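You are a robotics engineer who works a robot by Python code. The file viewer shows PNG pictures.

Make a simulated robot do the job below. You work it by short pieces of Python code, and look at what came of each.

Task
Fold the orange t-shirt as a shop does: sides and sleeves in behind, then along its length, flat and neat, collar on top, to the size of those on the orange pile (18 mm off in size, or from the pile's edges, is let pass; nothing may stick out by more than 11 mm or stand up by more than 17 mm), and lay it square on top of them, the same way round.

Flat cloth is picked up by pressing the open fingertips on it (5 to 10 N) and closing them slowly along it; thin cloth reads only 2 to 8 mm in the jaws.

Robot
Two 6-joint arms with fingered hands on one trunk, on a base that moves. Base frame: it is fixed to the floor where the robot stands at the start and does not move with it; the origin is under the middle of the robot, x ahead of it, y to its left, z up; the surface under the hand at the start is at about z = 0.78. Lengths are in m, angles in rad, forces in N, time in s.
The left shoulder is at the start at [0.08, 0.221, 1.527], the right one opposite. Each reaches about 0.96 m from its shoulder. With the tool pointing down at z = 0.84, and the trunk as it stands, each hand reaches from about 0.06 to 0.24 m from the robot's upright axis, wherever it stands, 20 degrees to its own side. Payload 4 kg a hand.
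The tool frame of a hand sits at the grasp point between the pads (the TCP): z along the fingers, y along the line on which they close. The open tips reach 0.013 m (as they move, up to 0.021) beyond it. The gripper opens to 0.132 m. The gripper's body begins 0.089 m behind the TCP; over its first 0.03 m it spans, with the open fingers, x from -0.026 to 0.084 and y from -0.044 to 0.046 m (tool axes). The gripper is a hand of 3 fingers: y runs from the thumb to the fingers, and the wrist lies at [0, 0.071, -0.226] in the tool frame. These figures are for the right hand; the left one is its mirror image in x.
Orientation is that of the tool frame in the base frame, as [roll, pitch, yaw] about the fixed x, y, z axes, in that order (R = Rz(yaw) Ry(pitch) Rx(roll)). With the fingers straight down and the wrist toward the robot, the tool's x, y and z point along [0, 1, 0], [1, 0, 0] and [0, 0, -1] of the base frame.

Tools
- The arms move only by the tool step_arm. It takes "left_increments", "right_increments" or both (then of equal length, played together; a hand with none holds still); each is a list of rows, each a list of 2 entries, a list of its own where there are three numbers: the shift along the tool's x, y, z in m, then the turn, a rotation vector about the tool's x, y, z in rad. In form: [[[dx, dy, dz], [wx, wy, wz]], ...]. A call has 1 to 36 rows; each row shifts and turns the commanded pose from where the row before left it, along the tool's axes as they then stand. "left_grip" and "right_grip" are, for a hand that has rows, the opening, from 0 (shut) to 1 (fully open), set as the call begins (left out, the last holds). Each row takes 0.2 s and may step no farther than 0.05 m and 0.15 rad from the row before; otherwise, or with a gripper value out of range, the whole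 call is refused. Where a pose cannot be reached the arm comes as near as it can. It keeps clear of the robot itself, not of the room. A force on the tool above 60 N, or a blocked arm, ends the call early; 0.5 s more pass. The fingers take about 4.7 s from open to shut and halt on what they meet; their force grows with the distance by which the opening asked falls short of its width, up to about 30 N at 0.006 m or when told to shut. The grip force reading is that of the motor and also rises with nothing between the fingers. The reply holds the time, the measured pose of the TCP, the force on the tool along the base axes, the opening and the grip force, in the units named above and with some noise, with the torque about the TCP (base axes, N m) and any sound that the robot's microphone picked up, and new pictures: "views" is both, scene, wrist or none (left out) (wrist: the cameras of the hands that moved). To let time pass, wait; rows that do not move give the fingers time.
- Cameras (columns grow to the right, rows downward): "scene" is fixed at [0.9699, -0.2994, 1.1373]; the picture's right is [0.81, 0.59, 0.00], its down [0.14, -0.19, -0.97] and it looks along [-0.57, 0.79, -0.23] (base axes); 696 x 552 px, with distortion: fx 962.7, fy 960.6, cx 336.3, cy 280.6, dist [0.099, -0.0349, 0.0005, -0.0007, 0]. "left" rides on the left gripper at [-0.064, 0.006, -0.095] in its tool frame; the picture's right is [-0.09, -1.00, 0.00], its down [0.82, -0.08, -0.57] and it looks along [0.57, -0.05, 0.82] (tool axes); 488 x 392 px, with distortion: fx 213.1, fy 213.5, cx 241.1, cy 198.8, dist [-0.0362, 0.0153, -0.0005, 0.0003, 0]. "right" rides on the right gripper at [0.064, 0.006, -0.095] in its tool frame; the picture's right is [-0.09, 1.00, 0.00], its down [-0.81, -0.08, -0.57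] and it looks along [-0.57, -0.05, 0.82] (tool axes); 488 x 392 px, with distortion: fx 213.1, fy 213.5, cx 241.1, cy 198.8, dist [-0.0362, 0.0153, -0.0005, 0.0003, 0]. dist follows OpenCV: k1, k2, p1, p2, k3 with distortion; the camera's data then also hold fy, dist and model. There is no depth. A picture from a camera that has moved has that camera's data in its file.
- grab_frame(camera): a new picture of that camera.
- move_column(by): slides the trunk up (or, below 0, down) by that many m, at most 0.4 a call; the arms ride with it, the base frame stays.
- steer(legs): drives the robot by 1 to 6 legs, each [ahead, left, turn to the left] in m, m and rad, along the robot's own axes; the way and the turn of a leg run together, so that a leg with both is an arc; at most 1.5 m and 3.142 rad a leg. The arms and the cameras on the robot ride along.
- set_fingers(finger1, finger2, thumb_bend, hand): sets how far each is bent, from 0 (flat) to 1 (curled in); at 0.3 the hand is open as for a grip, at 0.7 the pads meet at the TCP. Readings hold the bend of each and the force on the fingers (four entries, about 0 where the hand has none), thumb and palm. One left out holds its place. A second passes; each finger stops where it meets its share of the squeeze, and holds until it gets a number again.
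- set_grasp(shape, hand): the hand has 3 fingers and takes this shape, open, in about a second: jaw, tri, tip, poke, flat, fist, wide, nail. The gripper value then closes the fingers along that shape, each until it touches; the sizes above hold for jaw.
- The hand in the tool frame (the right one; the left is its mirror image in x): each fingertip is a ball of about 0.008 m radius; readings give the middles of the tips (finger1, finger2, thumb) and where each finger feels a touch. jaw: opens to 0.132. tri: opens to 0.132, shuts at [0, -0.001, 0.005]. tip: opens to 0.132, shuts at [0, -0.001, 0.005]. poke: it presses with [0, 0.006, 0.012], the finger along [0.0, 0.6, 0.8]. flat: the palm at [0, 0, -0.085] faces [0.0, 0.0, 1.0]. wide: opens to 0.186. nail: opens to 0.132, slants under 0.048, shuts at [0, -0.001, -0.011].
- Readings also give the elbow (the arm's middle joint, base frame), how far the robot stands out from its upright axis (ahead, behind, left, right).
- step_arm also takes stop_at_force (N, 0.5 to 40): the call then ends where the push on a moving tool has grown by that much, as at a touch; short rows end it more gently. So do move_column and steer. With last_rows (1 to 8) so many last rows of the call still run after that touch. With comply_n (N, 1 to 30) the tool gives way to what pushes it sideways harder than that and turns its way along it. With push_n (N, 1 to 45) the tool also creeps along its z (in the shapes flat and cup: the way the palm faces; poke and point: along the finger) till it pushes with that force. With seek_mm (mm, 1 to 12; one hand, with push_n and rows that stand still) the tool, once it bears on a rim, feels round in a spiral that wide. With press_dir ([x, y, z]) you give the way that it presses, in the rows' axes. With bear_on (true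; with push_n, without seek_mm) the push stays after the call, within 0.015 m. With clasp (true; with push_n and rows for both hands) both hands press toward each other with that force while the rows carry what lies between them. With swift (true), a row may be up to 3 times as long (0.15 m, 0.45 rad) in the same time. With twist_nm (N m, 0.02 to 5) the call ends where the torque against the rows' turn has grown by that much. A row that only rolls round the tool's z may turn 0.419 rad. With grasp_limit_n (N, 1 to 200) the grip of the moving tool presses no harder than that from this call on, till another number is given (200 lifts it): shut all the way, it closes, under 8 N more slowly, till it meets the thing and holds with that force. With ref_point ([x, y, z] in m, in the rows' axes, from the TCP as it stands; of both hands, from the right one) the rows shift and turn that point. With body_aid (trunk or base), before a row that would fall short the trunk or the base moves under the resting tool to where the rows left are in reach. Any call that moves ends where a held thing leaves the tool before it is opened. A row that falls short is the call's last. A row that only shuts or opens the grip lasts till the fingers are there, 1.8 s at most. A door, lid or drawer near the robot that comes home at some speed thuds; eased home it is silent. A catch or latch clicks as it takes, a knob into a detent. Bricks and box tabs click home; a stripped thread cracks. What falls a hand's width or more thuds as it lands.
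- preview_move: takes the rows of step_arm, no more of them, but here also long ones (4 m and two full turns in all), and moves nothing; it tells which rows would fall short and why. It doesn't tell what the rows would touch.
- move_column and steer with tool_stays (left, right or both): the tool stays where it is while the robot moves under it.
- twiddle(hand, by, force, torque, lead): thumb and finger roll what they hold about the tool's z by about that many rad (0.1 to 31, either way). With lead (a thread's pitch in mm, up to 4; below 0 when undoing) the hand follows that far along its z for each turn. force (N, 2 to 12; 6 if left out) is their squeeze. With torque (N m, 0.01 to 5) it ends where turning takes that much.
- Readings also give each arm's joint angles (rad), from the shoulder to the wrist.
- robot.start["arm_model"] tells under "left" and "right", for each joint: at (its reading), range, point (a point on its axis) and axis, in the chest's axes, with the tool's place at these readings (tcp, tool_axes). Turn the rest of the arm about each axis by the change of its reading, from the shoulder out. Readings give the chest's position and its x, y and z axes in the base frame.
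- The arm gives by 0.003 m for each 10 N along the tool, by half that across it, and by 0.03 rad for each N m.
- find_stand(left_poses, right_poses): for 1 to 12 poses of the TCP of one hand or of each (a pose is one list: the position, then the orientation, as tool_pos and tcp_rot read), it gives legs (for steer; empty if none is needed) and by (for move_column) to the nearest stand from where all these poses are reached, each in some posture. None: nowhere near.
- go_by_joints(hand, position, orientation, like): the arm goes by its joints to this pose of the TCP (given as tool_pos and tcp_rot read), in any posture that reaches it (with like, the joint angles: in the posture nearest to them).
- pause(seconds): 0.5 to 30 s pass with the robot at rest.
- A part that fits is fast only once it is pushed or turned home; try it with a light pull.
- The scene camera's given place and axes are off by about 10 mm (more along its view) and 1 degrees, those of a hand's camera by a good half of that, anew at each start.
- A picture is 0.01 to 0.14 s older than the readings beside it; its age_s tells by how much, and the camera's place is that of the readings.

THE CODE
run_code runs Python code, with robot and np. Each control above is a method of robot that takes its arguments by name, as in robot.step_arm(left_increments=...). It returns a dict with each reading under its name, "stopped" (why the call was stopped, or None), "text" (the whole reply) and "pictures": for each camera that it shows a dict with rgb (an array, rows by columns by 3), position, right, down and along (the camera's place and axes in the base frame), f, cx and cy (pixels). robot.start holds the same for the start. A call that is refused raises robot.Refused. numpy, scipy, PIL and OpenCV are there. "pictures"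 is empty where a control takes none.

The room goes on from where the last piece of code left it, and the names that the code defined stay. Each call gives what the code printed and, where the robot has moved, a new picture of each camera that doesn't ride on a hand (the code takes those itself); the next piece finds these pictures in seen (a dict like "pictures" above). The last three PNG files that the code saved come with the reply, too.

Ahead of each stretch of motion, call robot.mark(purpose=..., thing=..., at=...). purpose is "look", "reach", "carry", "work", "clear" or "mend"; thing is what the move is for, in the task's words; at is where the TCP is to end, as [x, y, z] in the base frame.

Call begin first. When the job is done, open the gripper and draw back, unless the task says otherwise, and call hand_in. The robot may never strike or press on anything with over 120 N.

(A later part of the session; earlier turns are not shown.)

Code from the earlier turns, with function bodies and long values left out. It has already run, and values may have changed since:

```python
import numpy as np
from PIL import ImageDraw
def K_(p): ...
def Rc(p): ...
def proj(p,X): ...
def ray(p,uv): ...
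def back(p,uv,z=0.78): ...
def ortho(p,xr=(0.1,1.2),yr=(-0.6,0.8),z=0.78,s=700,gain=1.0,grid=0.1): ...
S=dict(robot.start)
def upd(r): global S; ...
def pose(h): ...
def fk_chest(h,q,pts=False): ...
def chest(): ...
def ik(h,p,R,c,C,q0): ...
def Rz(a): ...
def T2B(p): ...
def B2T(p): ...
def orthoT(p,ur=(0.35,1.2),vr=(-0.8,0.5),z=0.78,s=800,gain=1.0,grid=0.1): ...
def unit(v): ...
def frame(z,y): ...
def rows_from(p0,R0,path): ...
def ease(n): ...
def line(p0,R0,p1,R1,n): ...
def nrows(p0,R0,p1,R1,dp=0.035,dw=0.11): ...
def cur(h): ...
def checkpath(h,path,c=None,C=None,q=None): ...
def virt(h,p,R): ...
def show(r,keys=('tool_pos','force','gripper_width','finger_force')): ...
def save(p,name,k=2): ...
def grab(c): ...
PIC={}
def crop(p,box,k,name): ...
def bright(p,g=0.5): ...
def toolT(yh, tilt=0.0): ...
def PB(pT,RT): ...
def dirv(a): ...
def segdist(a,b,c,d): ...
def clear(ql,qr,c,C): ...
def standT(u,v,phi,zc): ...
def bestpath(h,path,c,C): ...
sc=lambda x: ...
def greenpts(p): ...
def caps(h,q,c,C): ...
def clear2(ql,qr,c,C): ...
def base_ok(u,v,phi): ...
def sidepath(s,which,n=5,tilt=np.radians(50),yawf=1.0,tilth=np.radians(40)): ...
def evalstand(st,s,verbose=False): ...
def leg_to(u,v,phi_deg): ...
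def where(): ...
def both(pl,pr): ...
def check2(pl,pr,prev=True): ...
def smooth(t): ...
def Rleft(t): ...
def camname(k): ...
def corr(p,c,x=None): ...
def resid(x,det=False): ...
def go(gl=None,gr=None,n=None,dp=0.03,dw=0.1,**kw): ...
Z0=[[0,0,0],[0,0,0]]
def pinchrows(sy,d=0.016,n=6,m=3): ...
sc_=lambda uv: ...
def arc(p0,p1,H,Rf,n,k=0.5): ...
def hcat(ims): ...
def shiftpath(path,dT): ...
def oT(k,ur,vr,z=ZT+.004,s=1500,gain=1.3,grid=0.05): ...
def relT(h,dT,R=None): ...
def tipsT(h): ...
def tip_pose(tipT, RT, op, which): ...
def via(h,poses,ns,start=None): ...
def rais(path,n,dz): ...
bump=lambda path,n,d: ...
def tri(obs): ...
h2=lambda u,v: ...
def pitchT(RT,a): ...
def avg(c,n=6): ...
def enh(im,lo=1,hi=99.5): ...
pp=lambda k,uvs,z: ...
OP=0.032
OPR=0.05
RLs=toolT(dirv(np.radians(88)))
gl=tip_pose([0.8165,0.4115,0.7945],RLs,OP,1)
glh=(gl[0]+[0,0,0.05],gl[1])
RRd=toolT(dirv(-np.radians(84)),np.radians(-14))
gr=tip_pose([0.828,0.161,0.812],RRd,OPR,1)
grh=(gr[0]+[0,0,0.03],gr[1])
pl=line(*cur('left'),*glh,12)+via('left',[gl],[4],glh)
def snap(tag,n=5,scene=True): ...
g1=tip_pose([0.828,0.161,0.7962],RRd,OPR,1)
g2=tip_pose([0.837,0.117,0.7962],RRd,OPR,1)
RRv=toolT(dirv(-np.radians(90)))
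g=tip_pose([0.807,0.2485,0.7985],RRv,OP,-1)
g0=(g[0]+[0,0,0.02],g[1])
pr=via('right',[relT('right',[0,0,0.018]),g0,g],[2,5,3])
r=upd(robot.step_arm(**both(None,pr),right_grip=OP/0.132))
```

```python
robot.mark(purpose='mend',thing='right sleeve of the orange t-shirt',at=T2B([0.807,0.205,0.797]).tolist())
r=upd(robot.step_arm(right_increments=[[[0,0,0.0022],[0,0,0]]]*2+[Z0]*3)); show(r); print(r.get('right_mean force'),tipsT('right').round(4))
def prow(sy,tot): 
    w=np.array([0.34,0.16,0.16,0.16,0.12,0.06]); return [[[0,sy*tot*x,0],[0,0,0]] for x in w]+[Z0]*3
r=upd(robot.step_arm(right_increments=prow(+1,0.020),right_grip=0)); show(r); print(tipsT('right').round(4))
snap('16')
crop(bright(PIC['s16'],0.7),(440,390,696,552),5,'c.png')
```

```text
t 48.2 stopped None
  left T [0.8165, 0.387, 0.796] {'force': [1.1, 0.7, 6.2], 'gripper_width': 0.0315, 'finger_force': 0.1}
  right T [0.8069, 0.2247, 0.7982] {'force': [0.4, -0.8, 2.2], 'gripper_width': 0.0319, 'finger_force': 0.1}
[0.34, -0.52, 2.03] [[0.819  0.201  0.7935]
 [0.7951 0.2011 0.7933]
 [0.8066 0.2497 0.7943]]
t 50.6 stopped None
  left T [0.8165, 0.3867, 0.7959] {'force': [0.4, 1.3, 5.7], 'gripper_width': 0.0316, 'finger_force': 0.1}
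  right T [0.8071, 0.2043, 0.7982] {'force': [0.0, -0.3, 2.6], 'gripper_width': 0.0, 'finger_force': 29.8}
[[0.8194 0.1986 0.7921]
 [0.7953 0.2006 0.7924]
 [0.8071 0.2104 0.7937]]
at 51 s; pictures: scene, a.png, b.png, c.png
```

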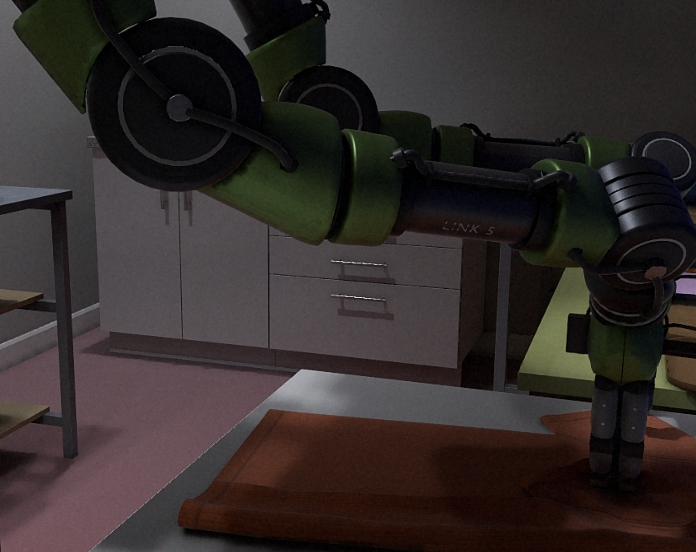

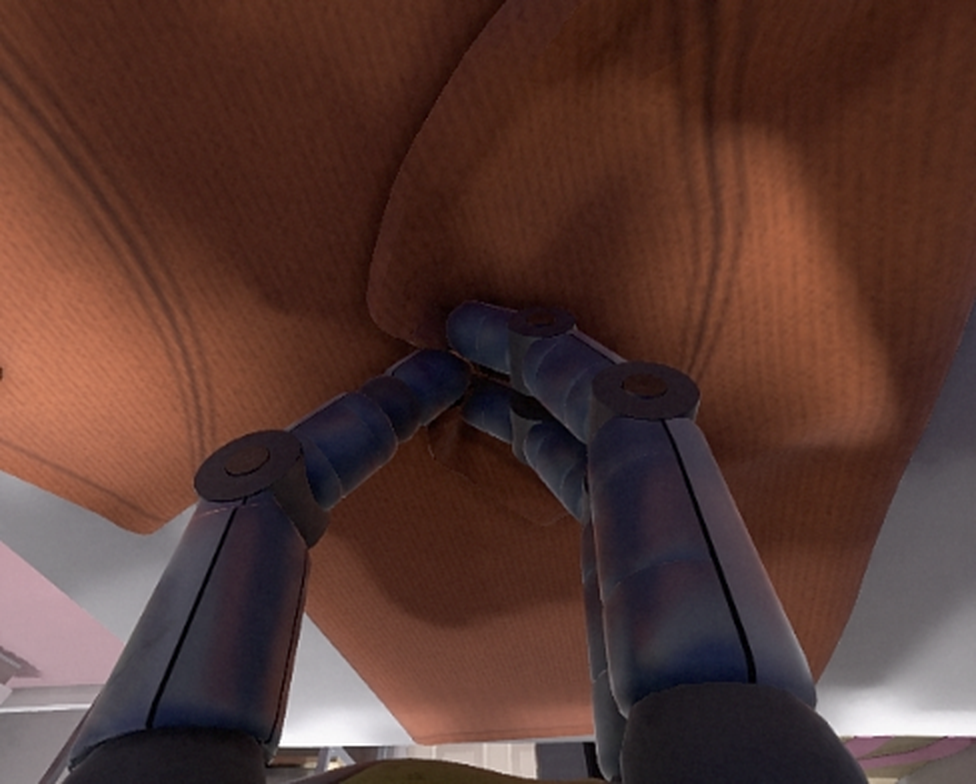

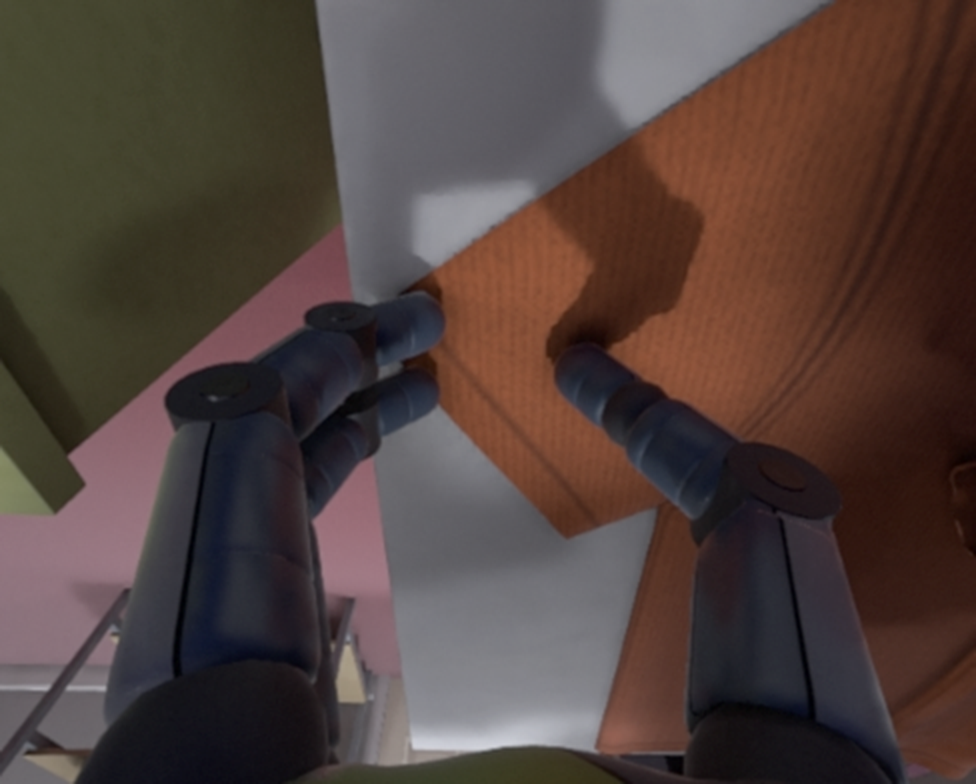

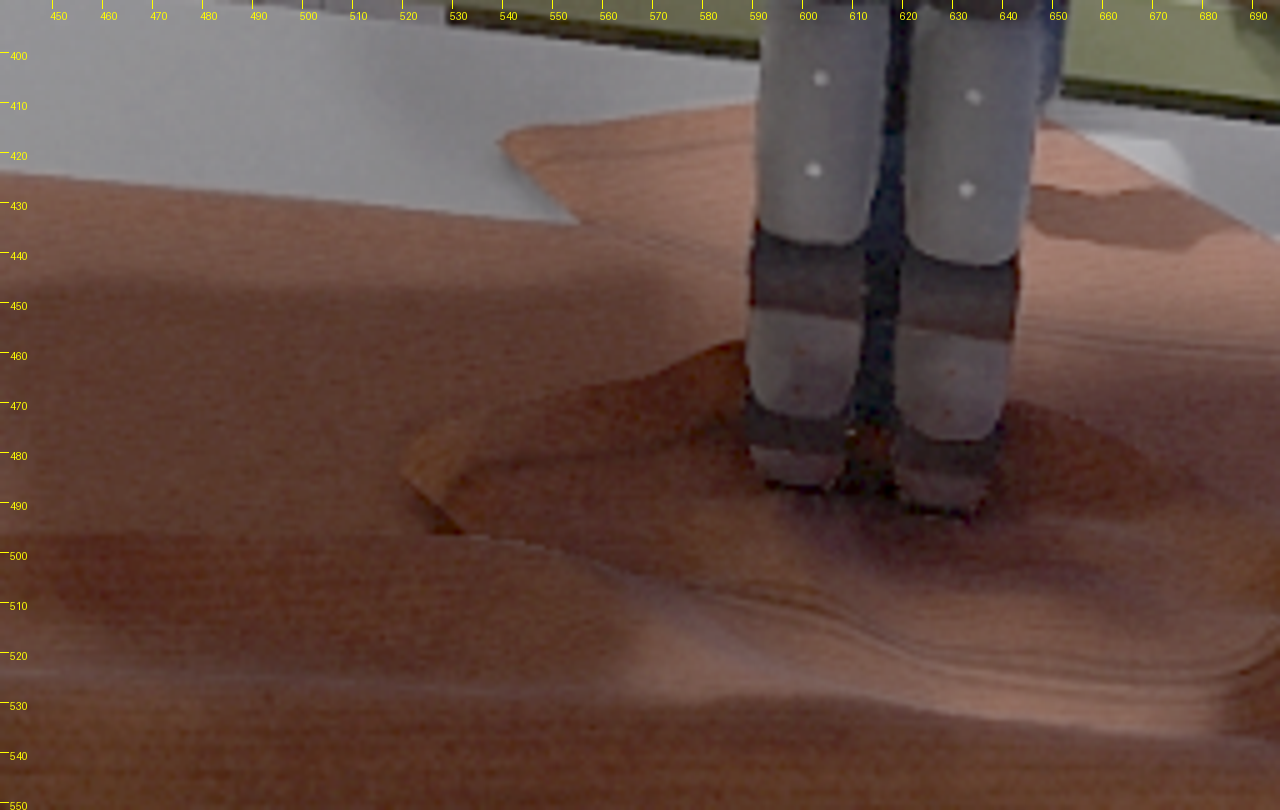

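```python
O_=np.array([0.478,0.1045,0]); ang=np.radians(6.0)
def SF(al,off,z): return O_+al*dirv(ang)+off*dirv(ang+np.pi/2)+[0,0,z]
def toSF(p): d=np.array(p)[:2]-O_[:2]; return np.array([d@dirv(ang)[:2],d@dirv(ang+np.pi/2)[:2]]).round(4)
print(toSF(B2T(cur('right')[0])))
RRs=toolT(dirv(-np.radians(82)))
w1=PB(SF(0.345,0.052,0.84),toolT(dirv(-np.radians(88)))); w2=PB(SF(0.36,0.02,0.885),toolT(dirv(-np.radians(85)))); w3=PB(SF(0.37,-0.03,0.918),RRs)
robot.mark(purpose='mend',thing='right sleeve of the orange t-shirt',at=T2B(SF(0.375,-0.1,0.92)).tolist())
pr=via('right',[w1,w2,w3],[4,3,3]); check2(None,pr)
r=upd(robot.step_arm(**both(None,pr))); show(r)
snap('17')
crop(bright(PIC['s17'],0.8),(140,350,696,552),3,'c.png')
```

```text
[0.3377 0.0648]
err 0.0 0.0 margin 0.25 0.43 clear [0.1  0.1  0.1  0.11 0.12 0.14 0.15 0.17 0.19 0.21]
end q [ 0.35  0.37  1.12  0.65 -1.75  1.22] [-0.37  0.5   1.28  0.68 -1.58  1.88]
every row is in reach
right fingertips at the last pose, as now bent (base frame): [[0.773, 0.394, 0.912], [0.751, 0.383, 0.912], [0.757, 0.398, 0.914]]
t 53.3 stopped None
  left T [0.8165, 0.3867, 0.7961] {'force': [0.0, -0.1, 6.6], 'gripper_width': 0.0299, 'finger_force': 0.0}
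  right T [0.8485, 0.1131, 0.9183] {'force': [-0.1, 0.6, -0.7], 'gripper_width': 0.0, 'finger_force': 29.8}
at 56 s; pictures: scene, a.png, b.png, c.png
```

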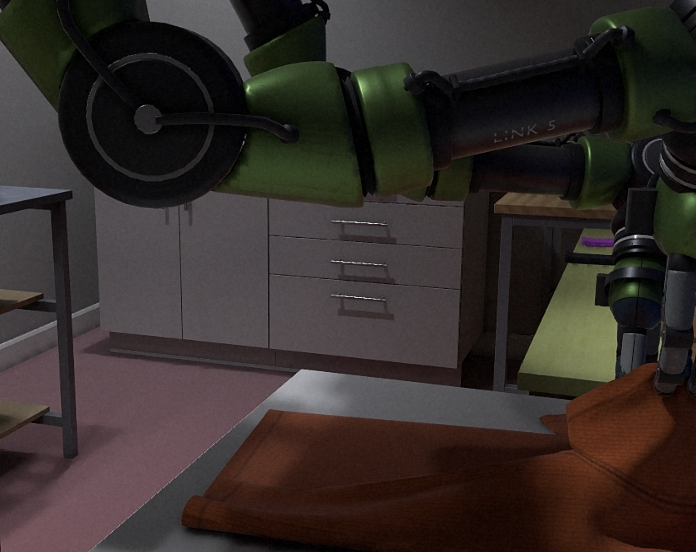

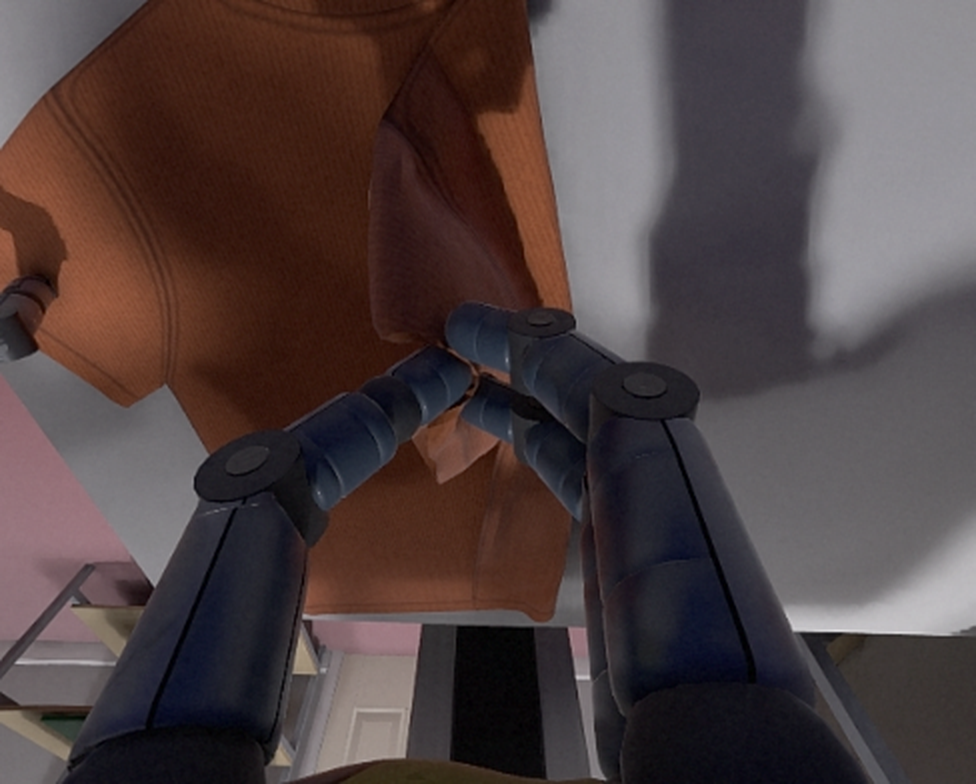

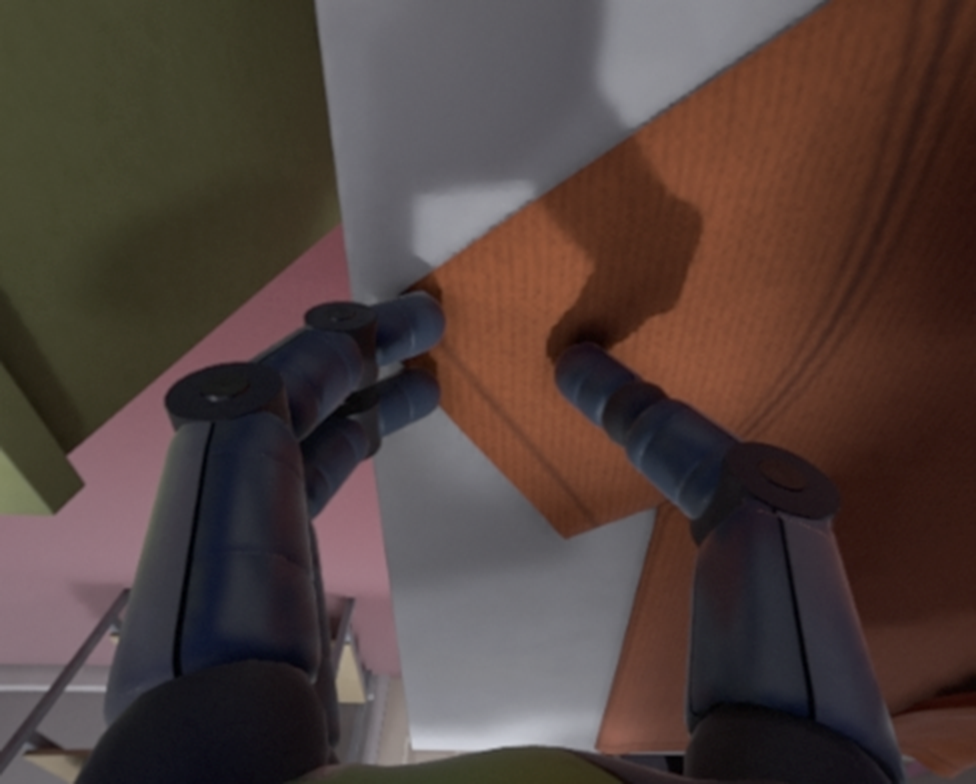

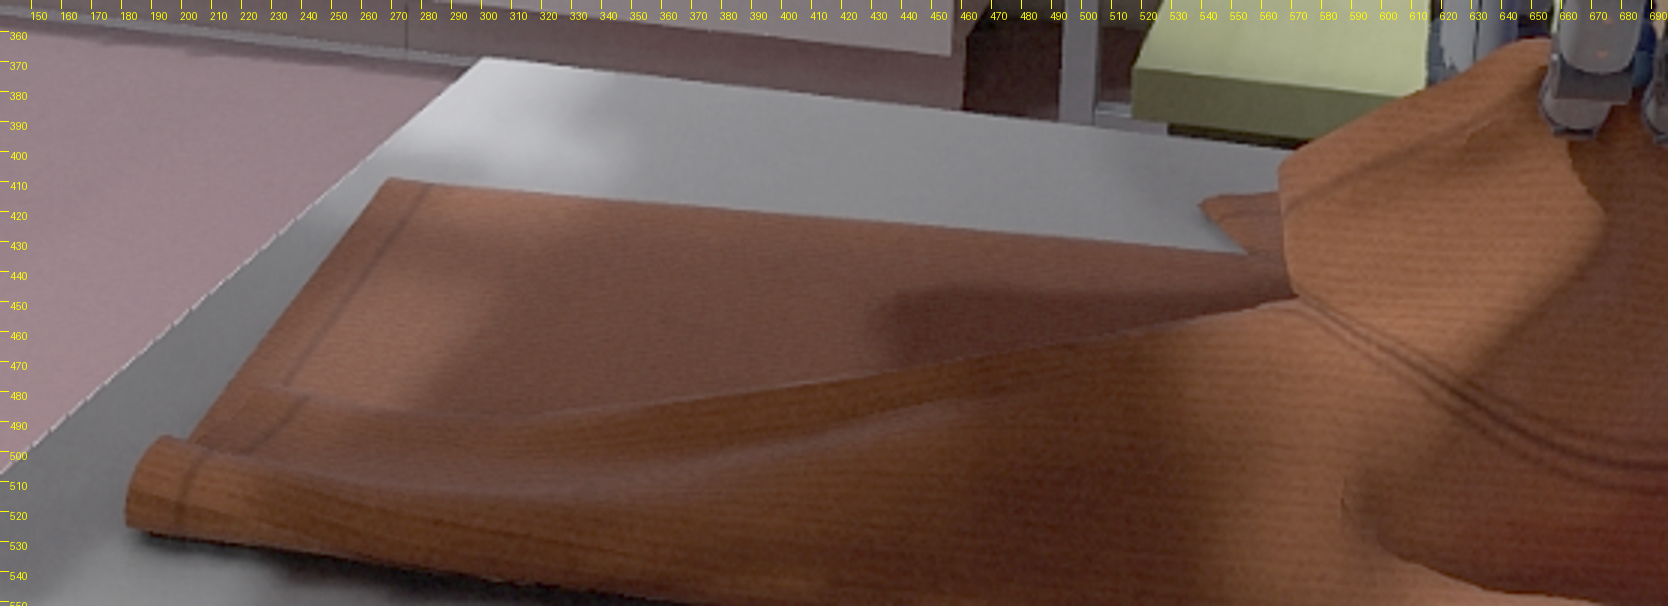

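```python
def oS(k,ar=(-0.04,0.54),orr=(-0.2,0.32),z=0.785,s=1500,gain=1.5,lines=(0,0.094,-0.094)):
    p=corr(PIC[k],camname(k)); q=dict(p); M=Rz(-ang)
    q['position']=M@(B2T(p['position'])-O_)
    for kk in('right','down','along'): q[kk]=M@B2T(p[kk])
    I=ortho(q,ar,orr,z,s,gain,0.05); D=ImageDraw.Draw(I,'RGBA')
    for l in lines: c=(orr[1]-l)*s; D.line([(c,0),(c,I.height)],fill=(0,255,0,160))
    return I
w4=PB(SF(0.375,-0.075,0.924),RRs); w5=PB(SF(0.375,-0.105,0.918),RRs)
pr=via('right',[w4,w5],[3,3])
r=upd(robot.step_arm(**both(None,pr))); show(r)
snap('18')
hcat([oS('r18'),oS('s18')]).save('b.png')
crop(bright(PIC['s18'],0.8),(140,350,696,552),3,'c.png')
```

```text
t 62.1 stopped None
  left T [0.8164, 0.3864, 0.7961] {'force': [0.0, 0.2, 6.4], 'gripper_width': 0.0302, 'finger_force': 0.0}
  right T [0.8613, 0.0396, 0.9171] {'force': [-0.2, 0.5, -0.3], 'gripper_width': 0.0, 'finger_force': 29.7}
at 62 s; pictures: scene, a.png, b.png, c.png
```

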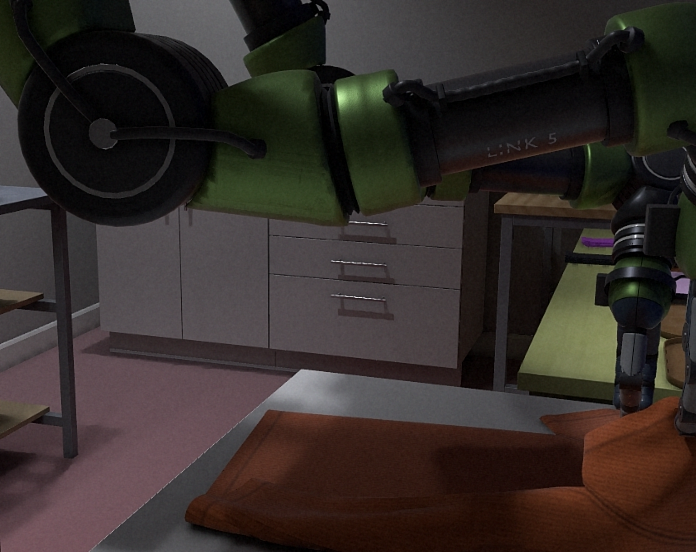

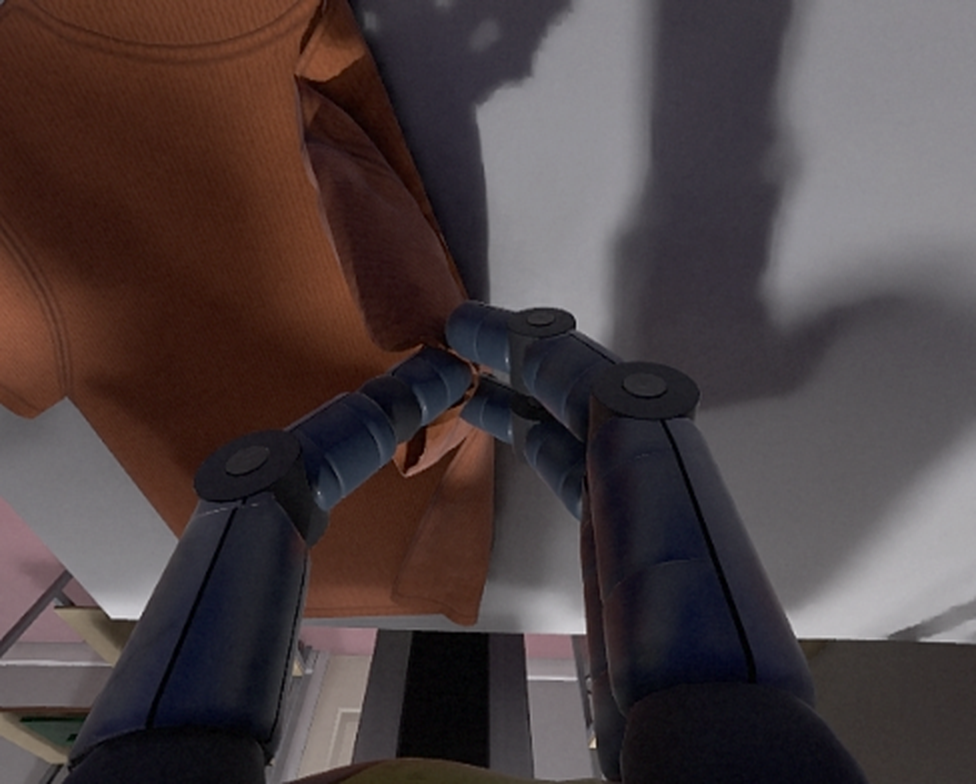

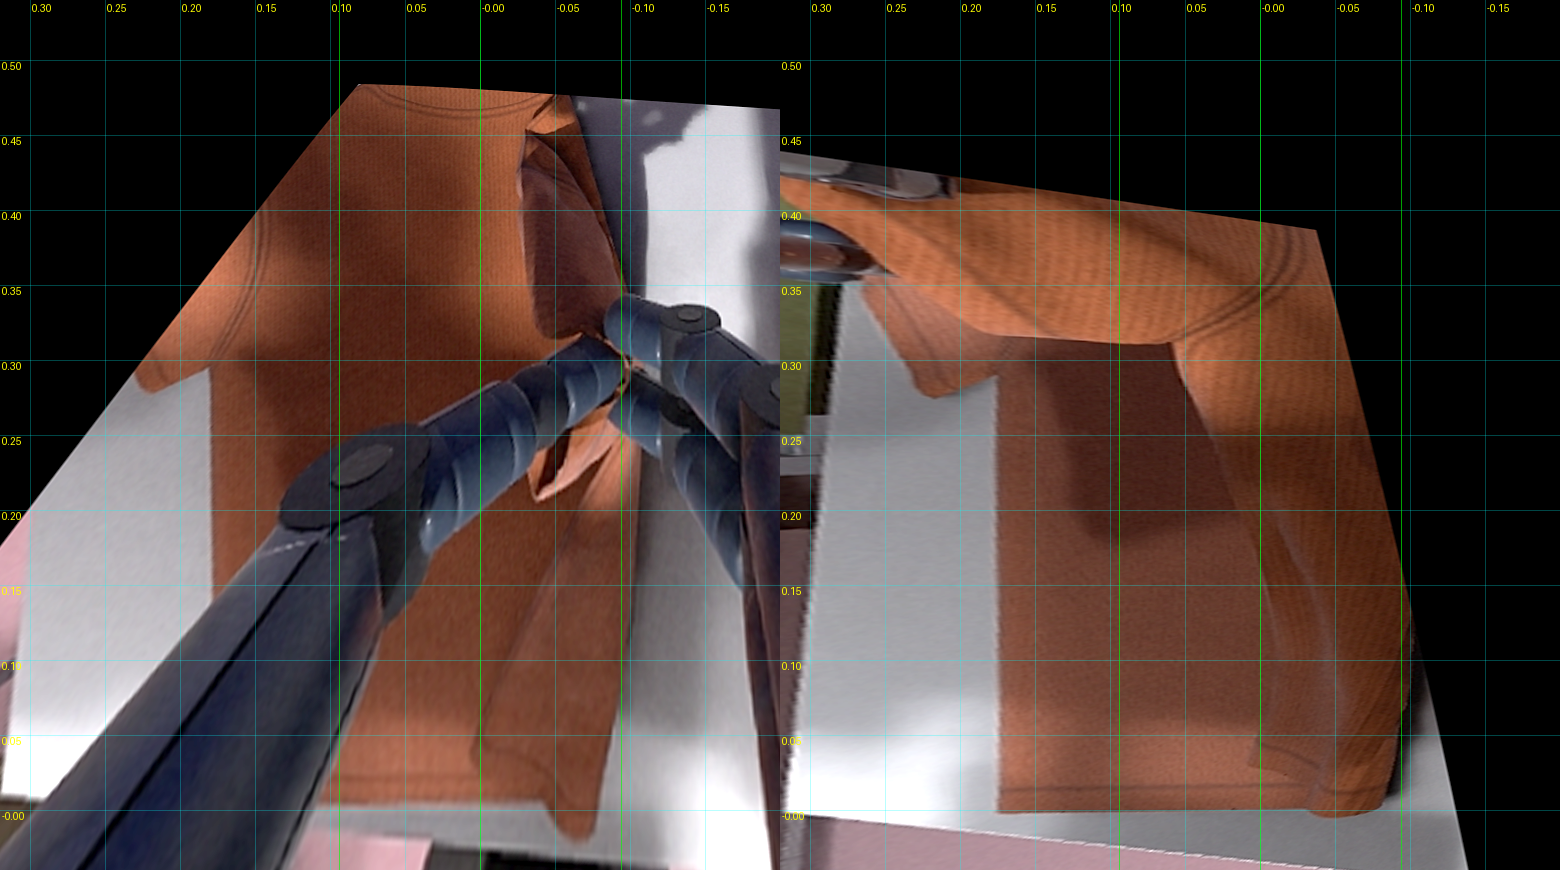

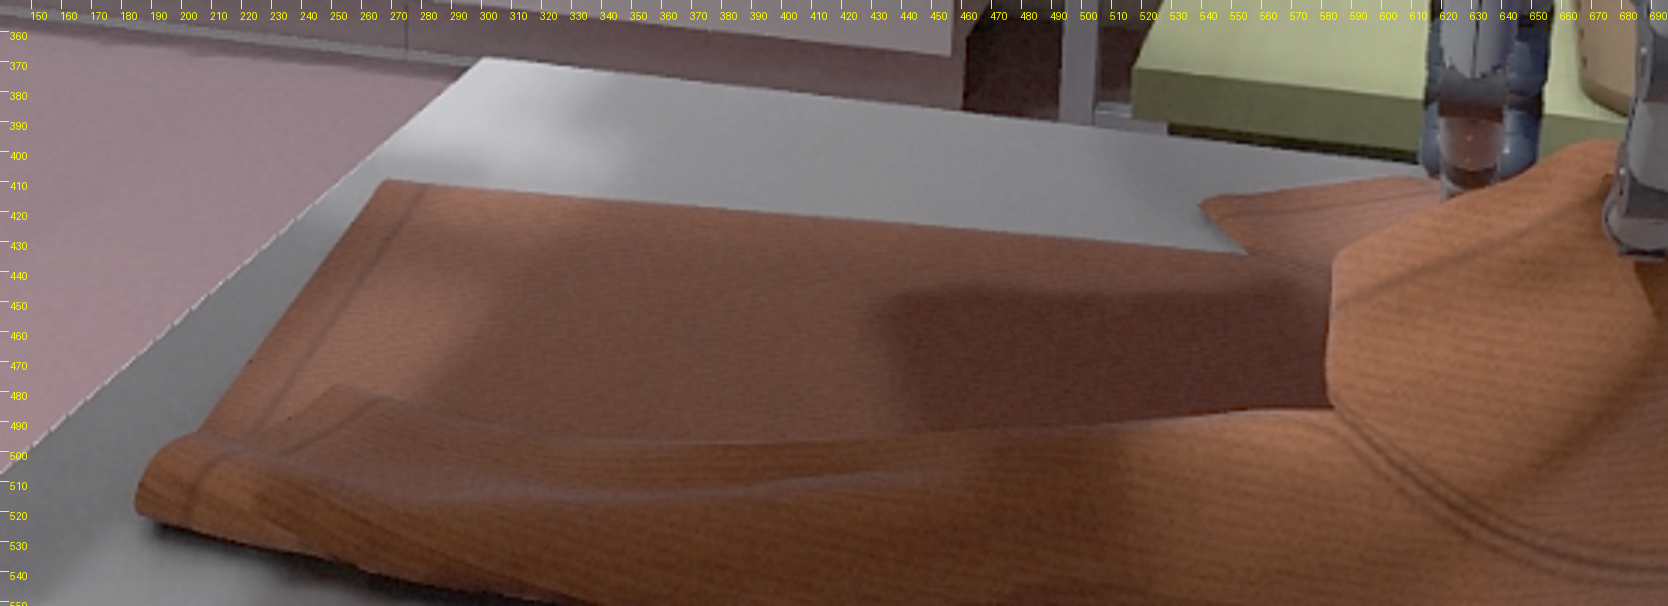

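```python
w6=PB(SF(0.366,-0.14,0.918),RRs); w7=PB(SF(0.362,-0.165,0.91),RRs)
pr=via('right',[w6,w7],[3,3])
robot.mark(purpose='mend',thing='right shoulder of the orange t-shirt',at=w7[0].tolist())
r=upd(robot.step_arm(**both(None,pr))); show(r)
snap('19',n=3)
hcat([oS('r19'),oS('s19')]).save('b.png')
crop(bright(PIC['s19'],0.8),(140,350,696,552),3,'c.png')
```

```text
t 64.1 stopped None
  left T [0.8164, 0.3864, 0.7959] {'force': [0.1, 0.3, 6.1], 'gripper_width': 0.0311, 'finger_force': 0.0}
  right T [0.8558, -0.0222, 0.91] {'force': [0.1, 0.7, -0.4], 'gripper_width': 0.0, 'finger_force': 30.3}
at 64 s; pictures: scene, a.png, b.png, c.png
```

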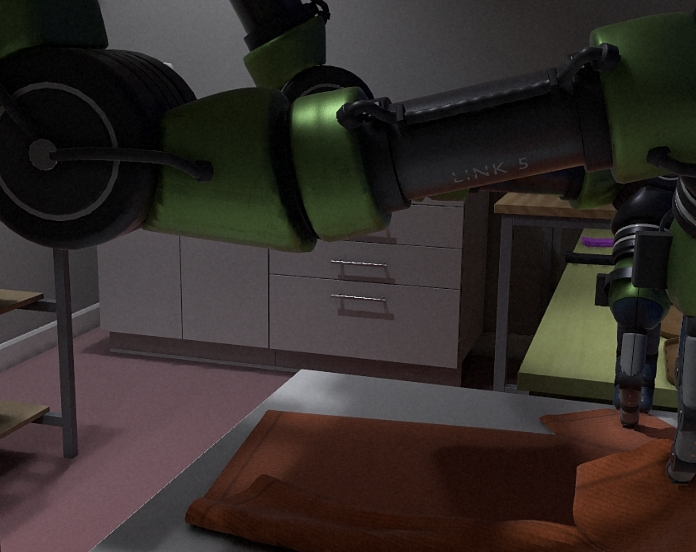

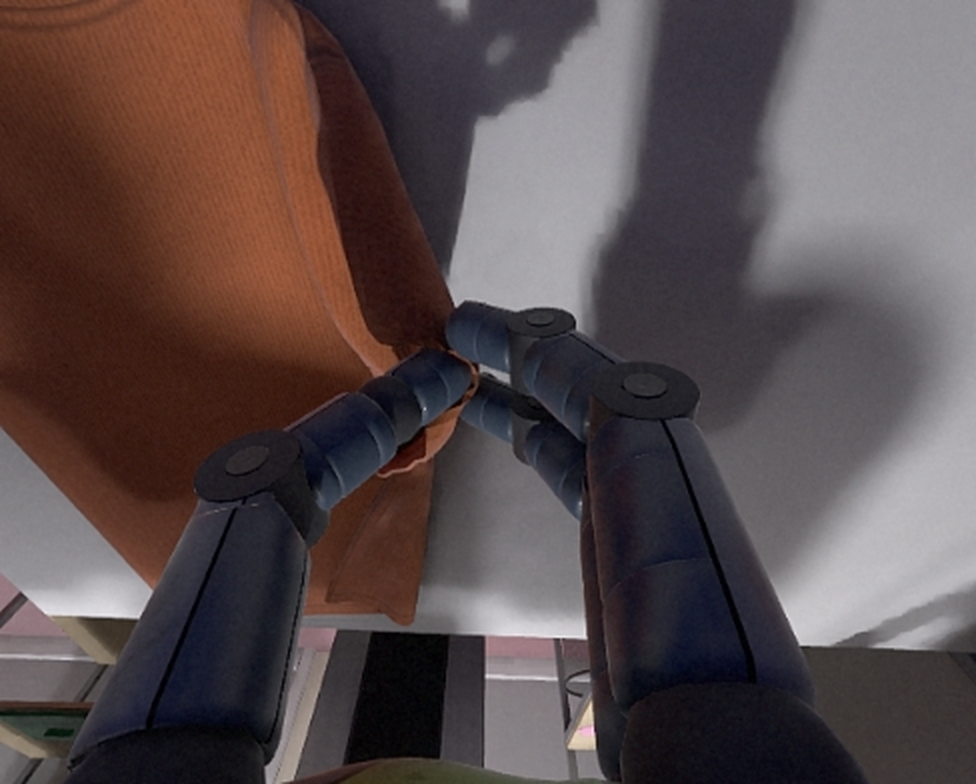

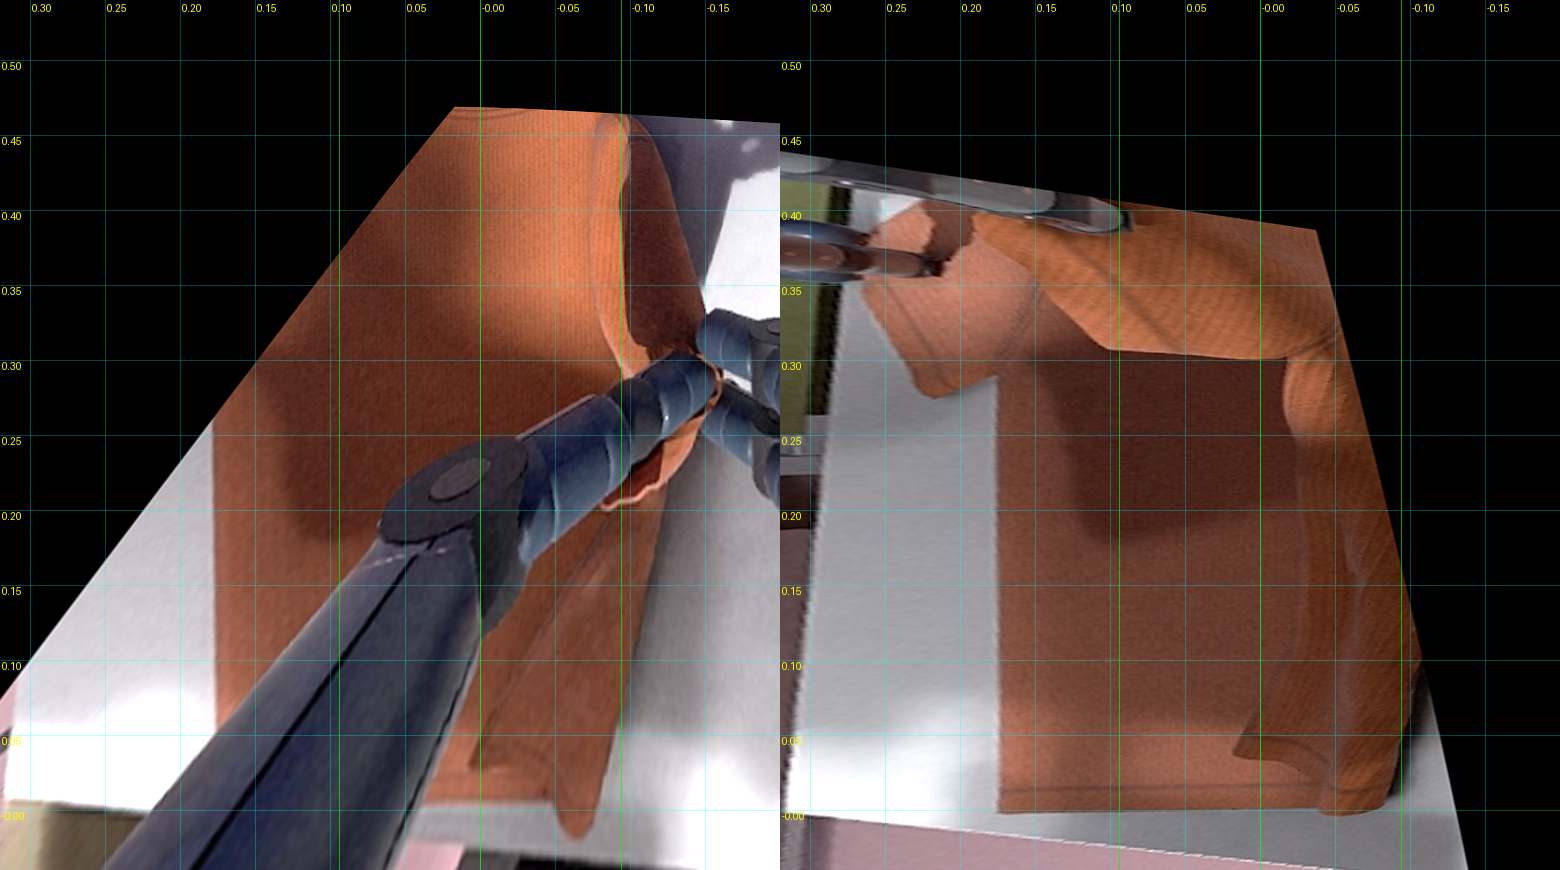

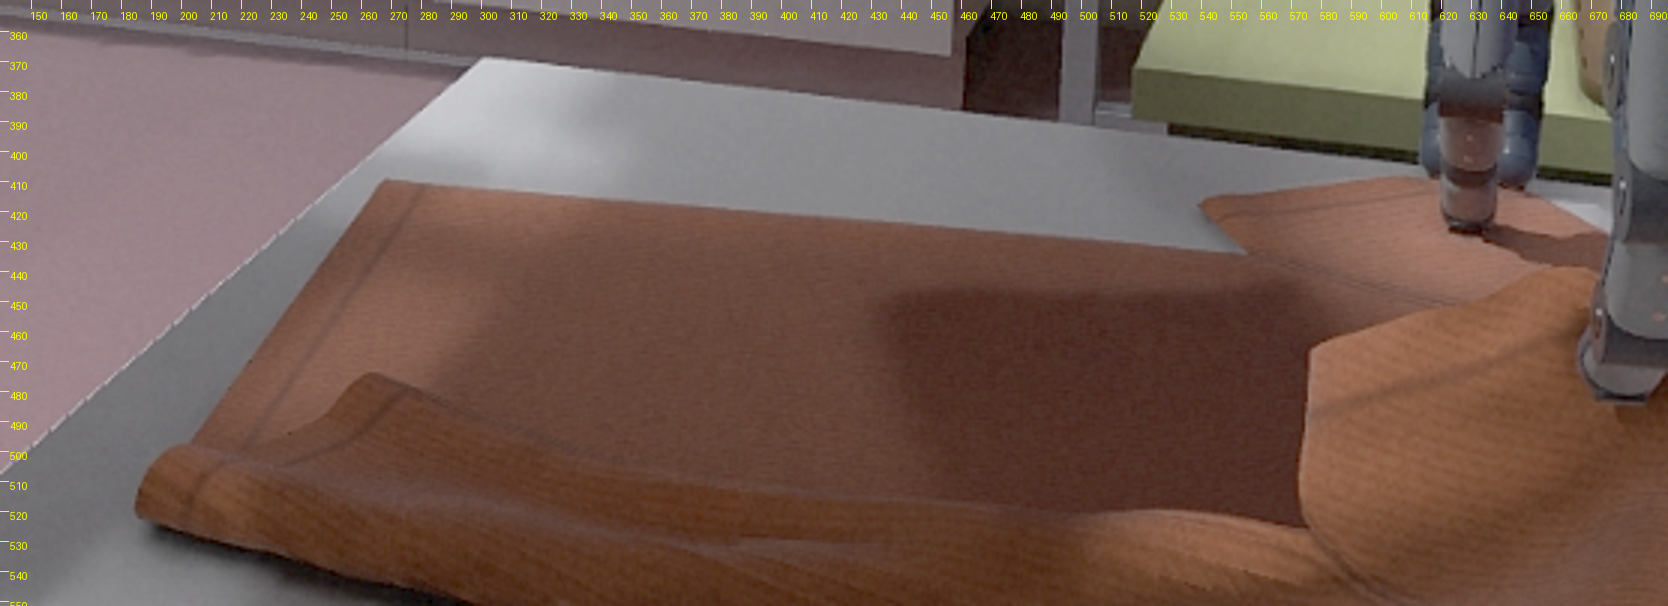

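```python
RRs2=toolT(dirv(-np.radians(84)))
ws=[PB(SF(0.372,-0.125,0.912),RRs),PB(SF(0.378,-0.08,0.903),RRs),PB(SF(0.38,-0.035,0.877),RRs2),PB(SF(0.38,0.0,0.843),RRs2),PB(SF(0.378,0.02,0.812),RRs2)]
pr=via('right',ws,[3,3,3,3,3])
robot.mark(purpose='mend',thing='right sleeve of the orange t-shirt',at=ws[-1][0].tolist())
r=upd(robot.step_arm(**both(None,pr))); show(r)
snap('20',n=3)
hcat([oS('r20',z=0.789),oS('s20')]).save('b.png')
crop(bright(PIC['s20'],0.8),(140,350,696,552),3,'c.png')
```

```text
t 67.9 stopped None
  left T [0.8165, 0.387, 0.7947] {'force': [-0.4, -0.1, 6.1], 'gripper_width': 0.0237, 'finger_force': 0.7}
  right T [0.8524, 0.1643, 0.8115] {'force': [0.1, 0.1, 0.0], 'gripper_width': 0.0, 'finger_force': 30.4}
at 68 s; pictures: scene, a.png, b.png, c.png
```

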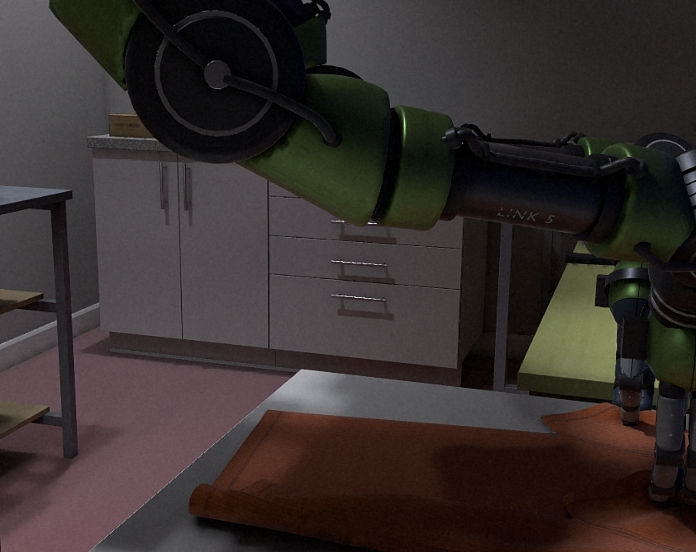

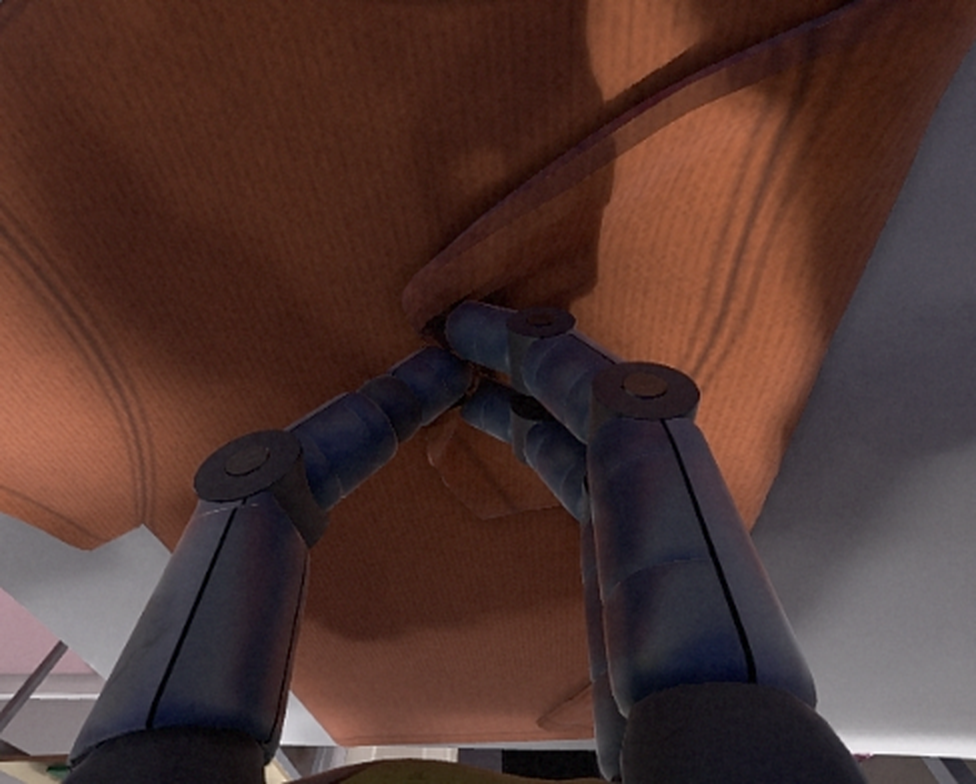

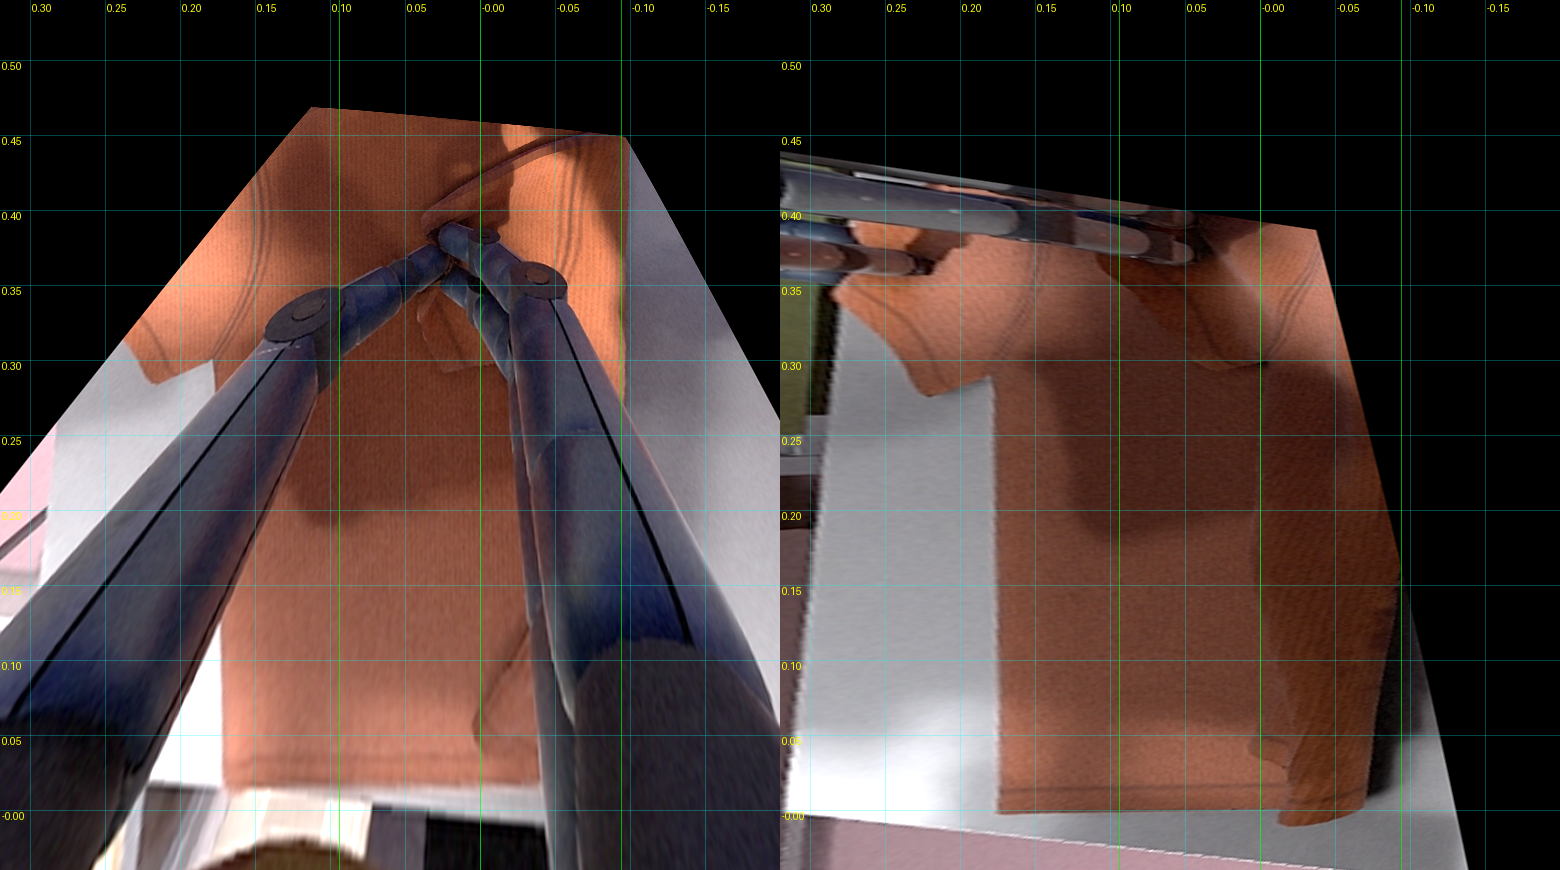

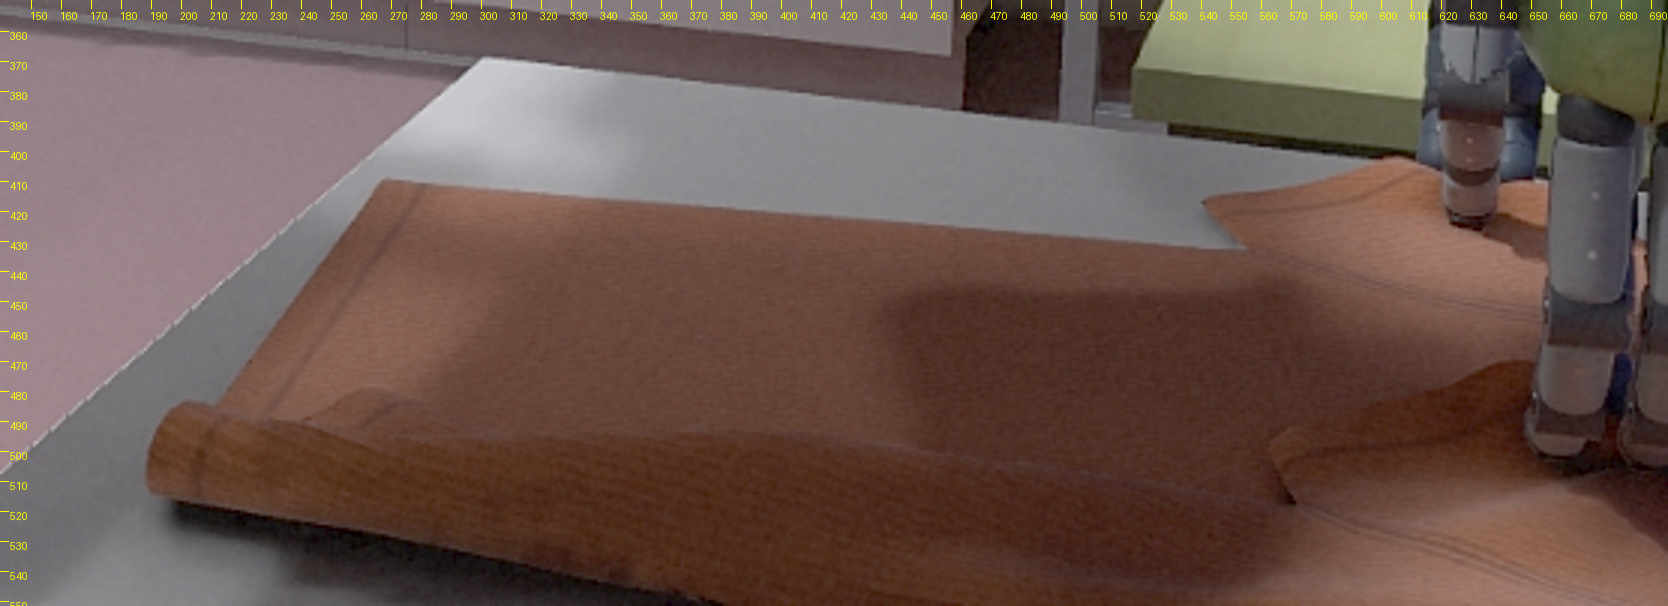

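```python
robot.mark(purpose='clear',thing='right sleeve of the orange t-shirt',at=T2B(SF(0.376,0.05,0.85)).tolist())
r=go(None,PB(SF(0.376,0.027,0.803),RRs2),n=3)
rows=[[[0,-0.020*x,0],[0,0,0]] for x in(0.25,0.15,0.15,0.15,0.15,0.15)]+[Z0]+[[[0,-0.002,-0.008],[0,0,0]]]*2+[[[0,0,-0.015],[0,0,0]]]*2
r=upd(robot.step_arm(right_increments=rows,right_grip=0.038/0.132)); show(r)
snap('21',n=4)
hcat([oS('r21',z=0.789),oS('s21')]).save('c.png')
print(S['left_fingertips'])
```

```text
t 69.0 stopped None
  left T [0.8165, 0.387, 0.7947] {'force': [-0.5, -0.4, 6.2], 'gripper_width': 0.0237, 'finger_force': 0.6}
  right T [0.849, 0.1706, 0.8032] {'force': [0.2, 0.1, -0.1], 'gripper_width': 0.0, 'finger_force': 29.6}
t 71.7 stopped None
  left T [0.8165, 0.387, 0.7947] {'force': [-0.3, -0.3, 6.5], 'gripper_width': 0.0237, 'finger_force': 0.7}
  right T [0.8463, 0.1946, 0.8489] {'force': [0.7, -0.2, -0.8], 'gripper_width': 0.0391, 'finger_force': 0.1}
[[-0.0124, 0.0171, 0.0052], [0.0122, 0.0164, 0.0047], [-0.0005, -0.0186, 0.0027]]
at 72 s; pictures: scene, a.png, b.png, c.png
```

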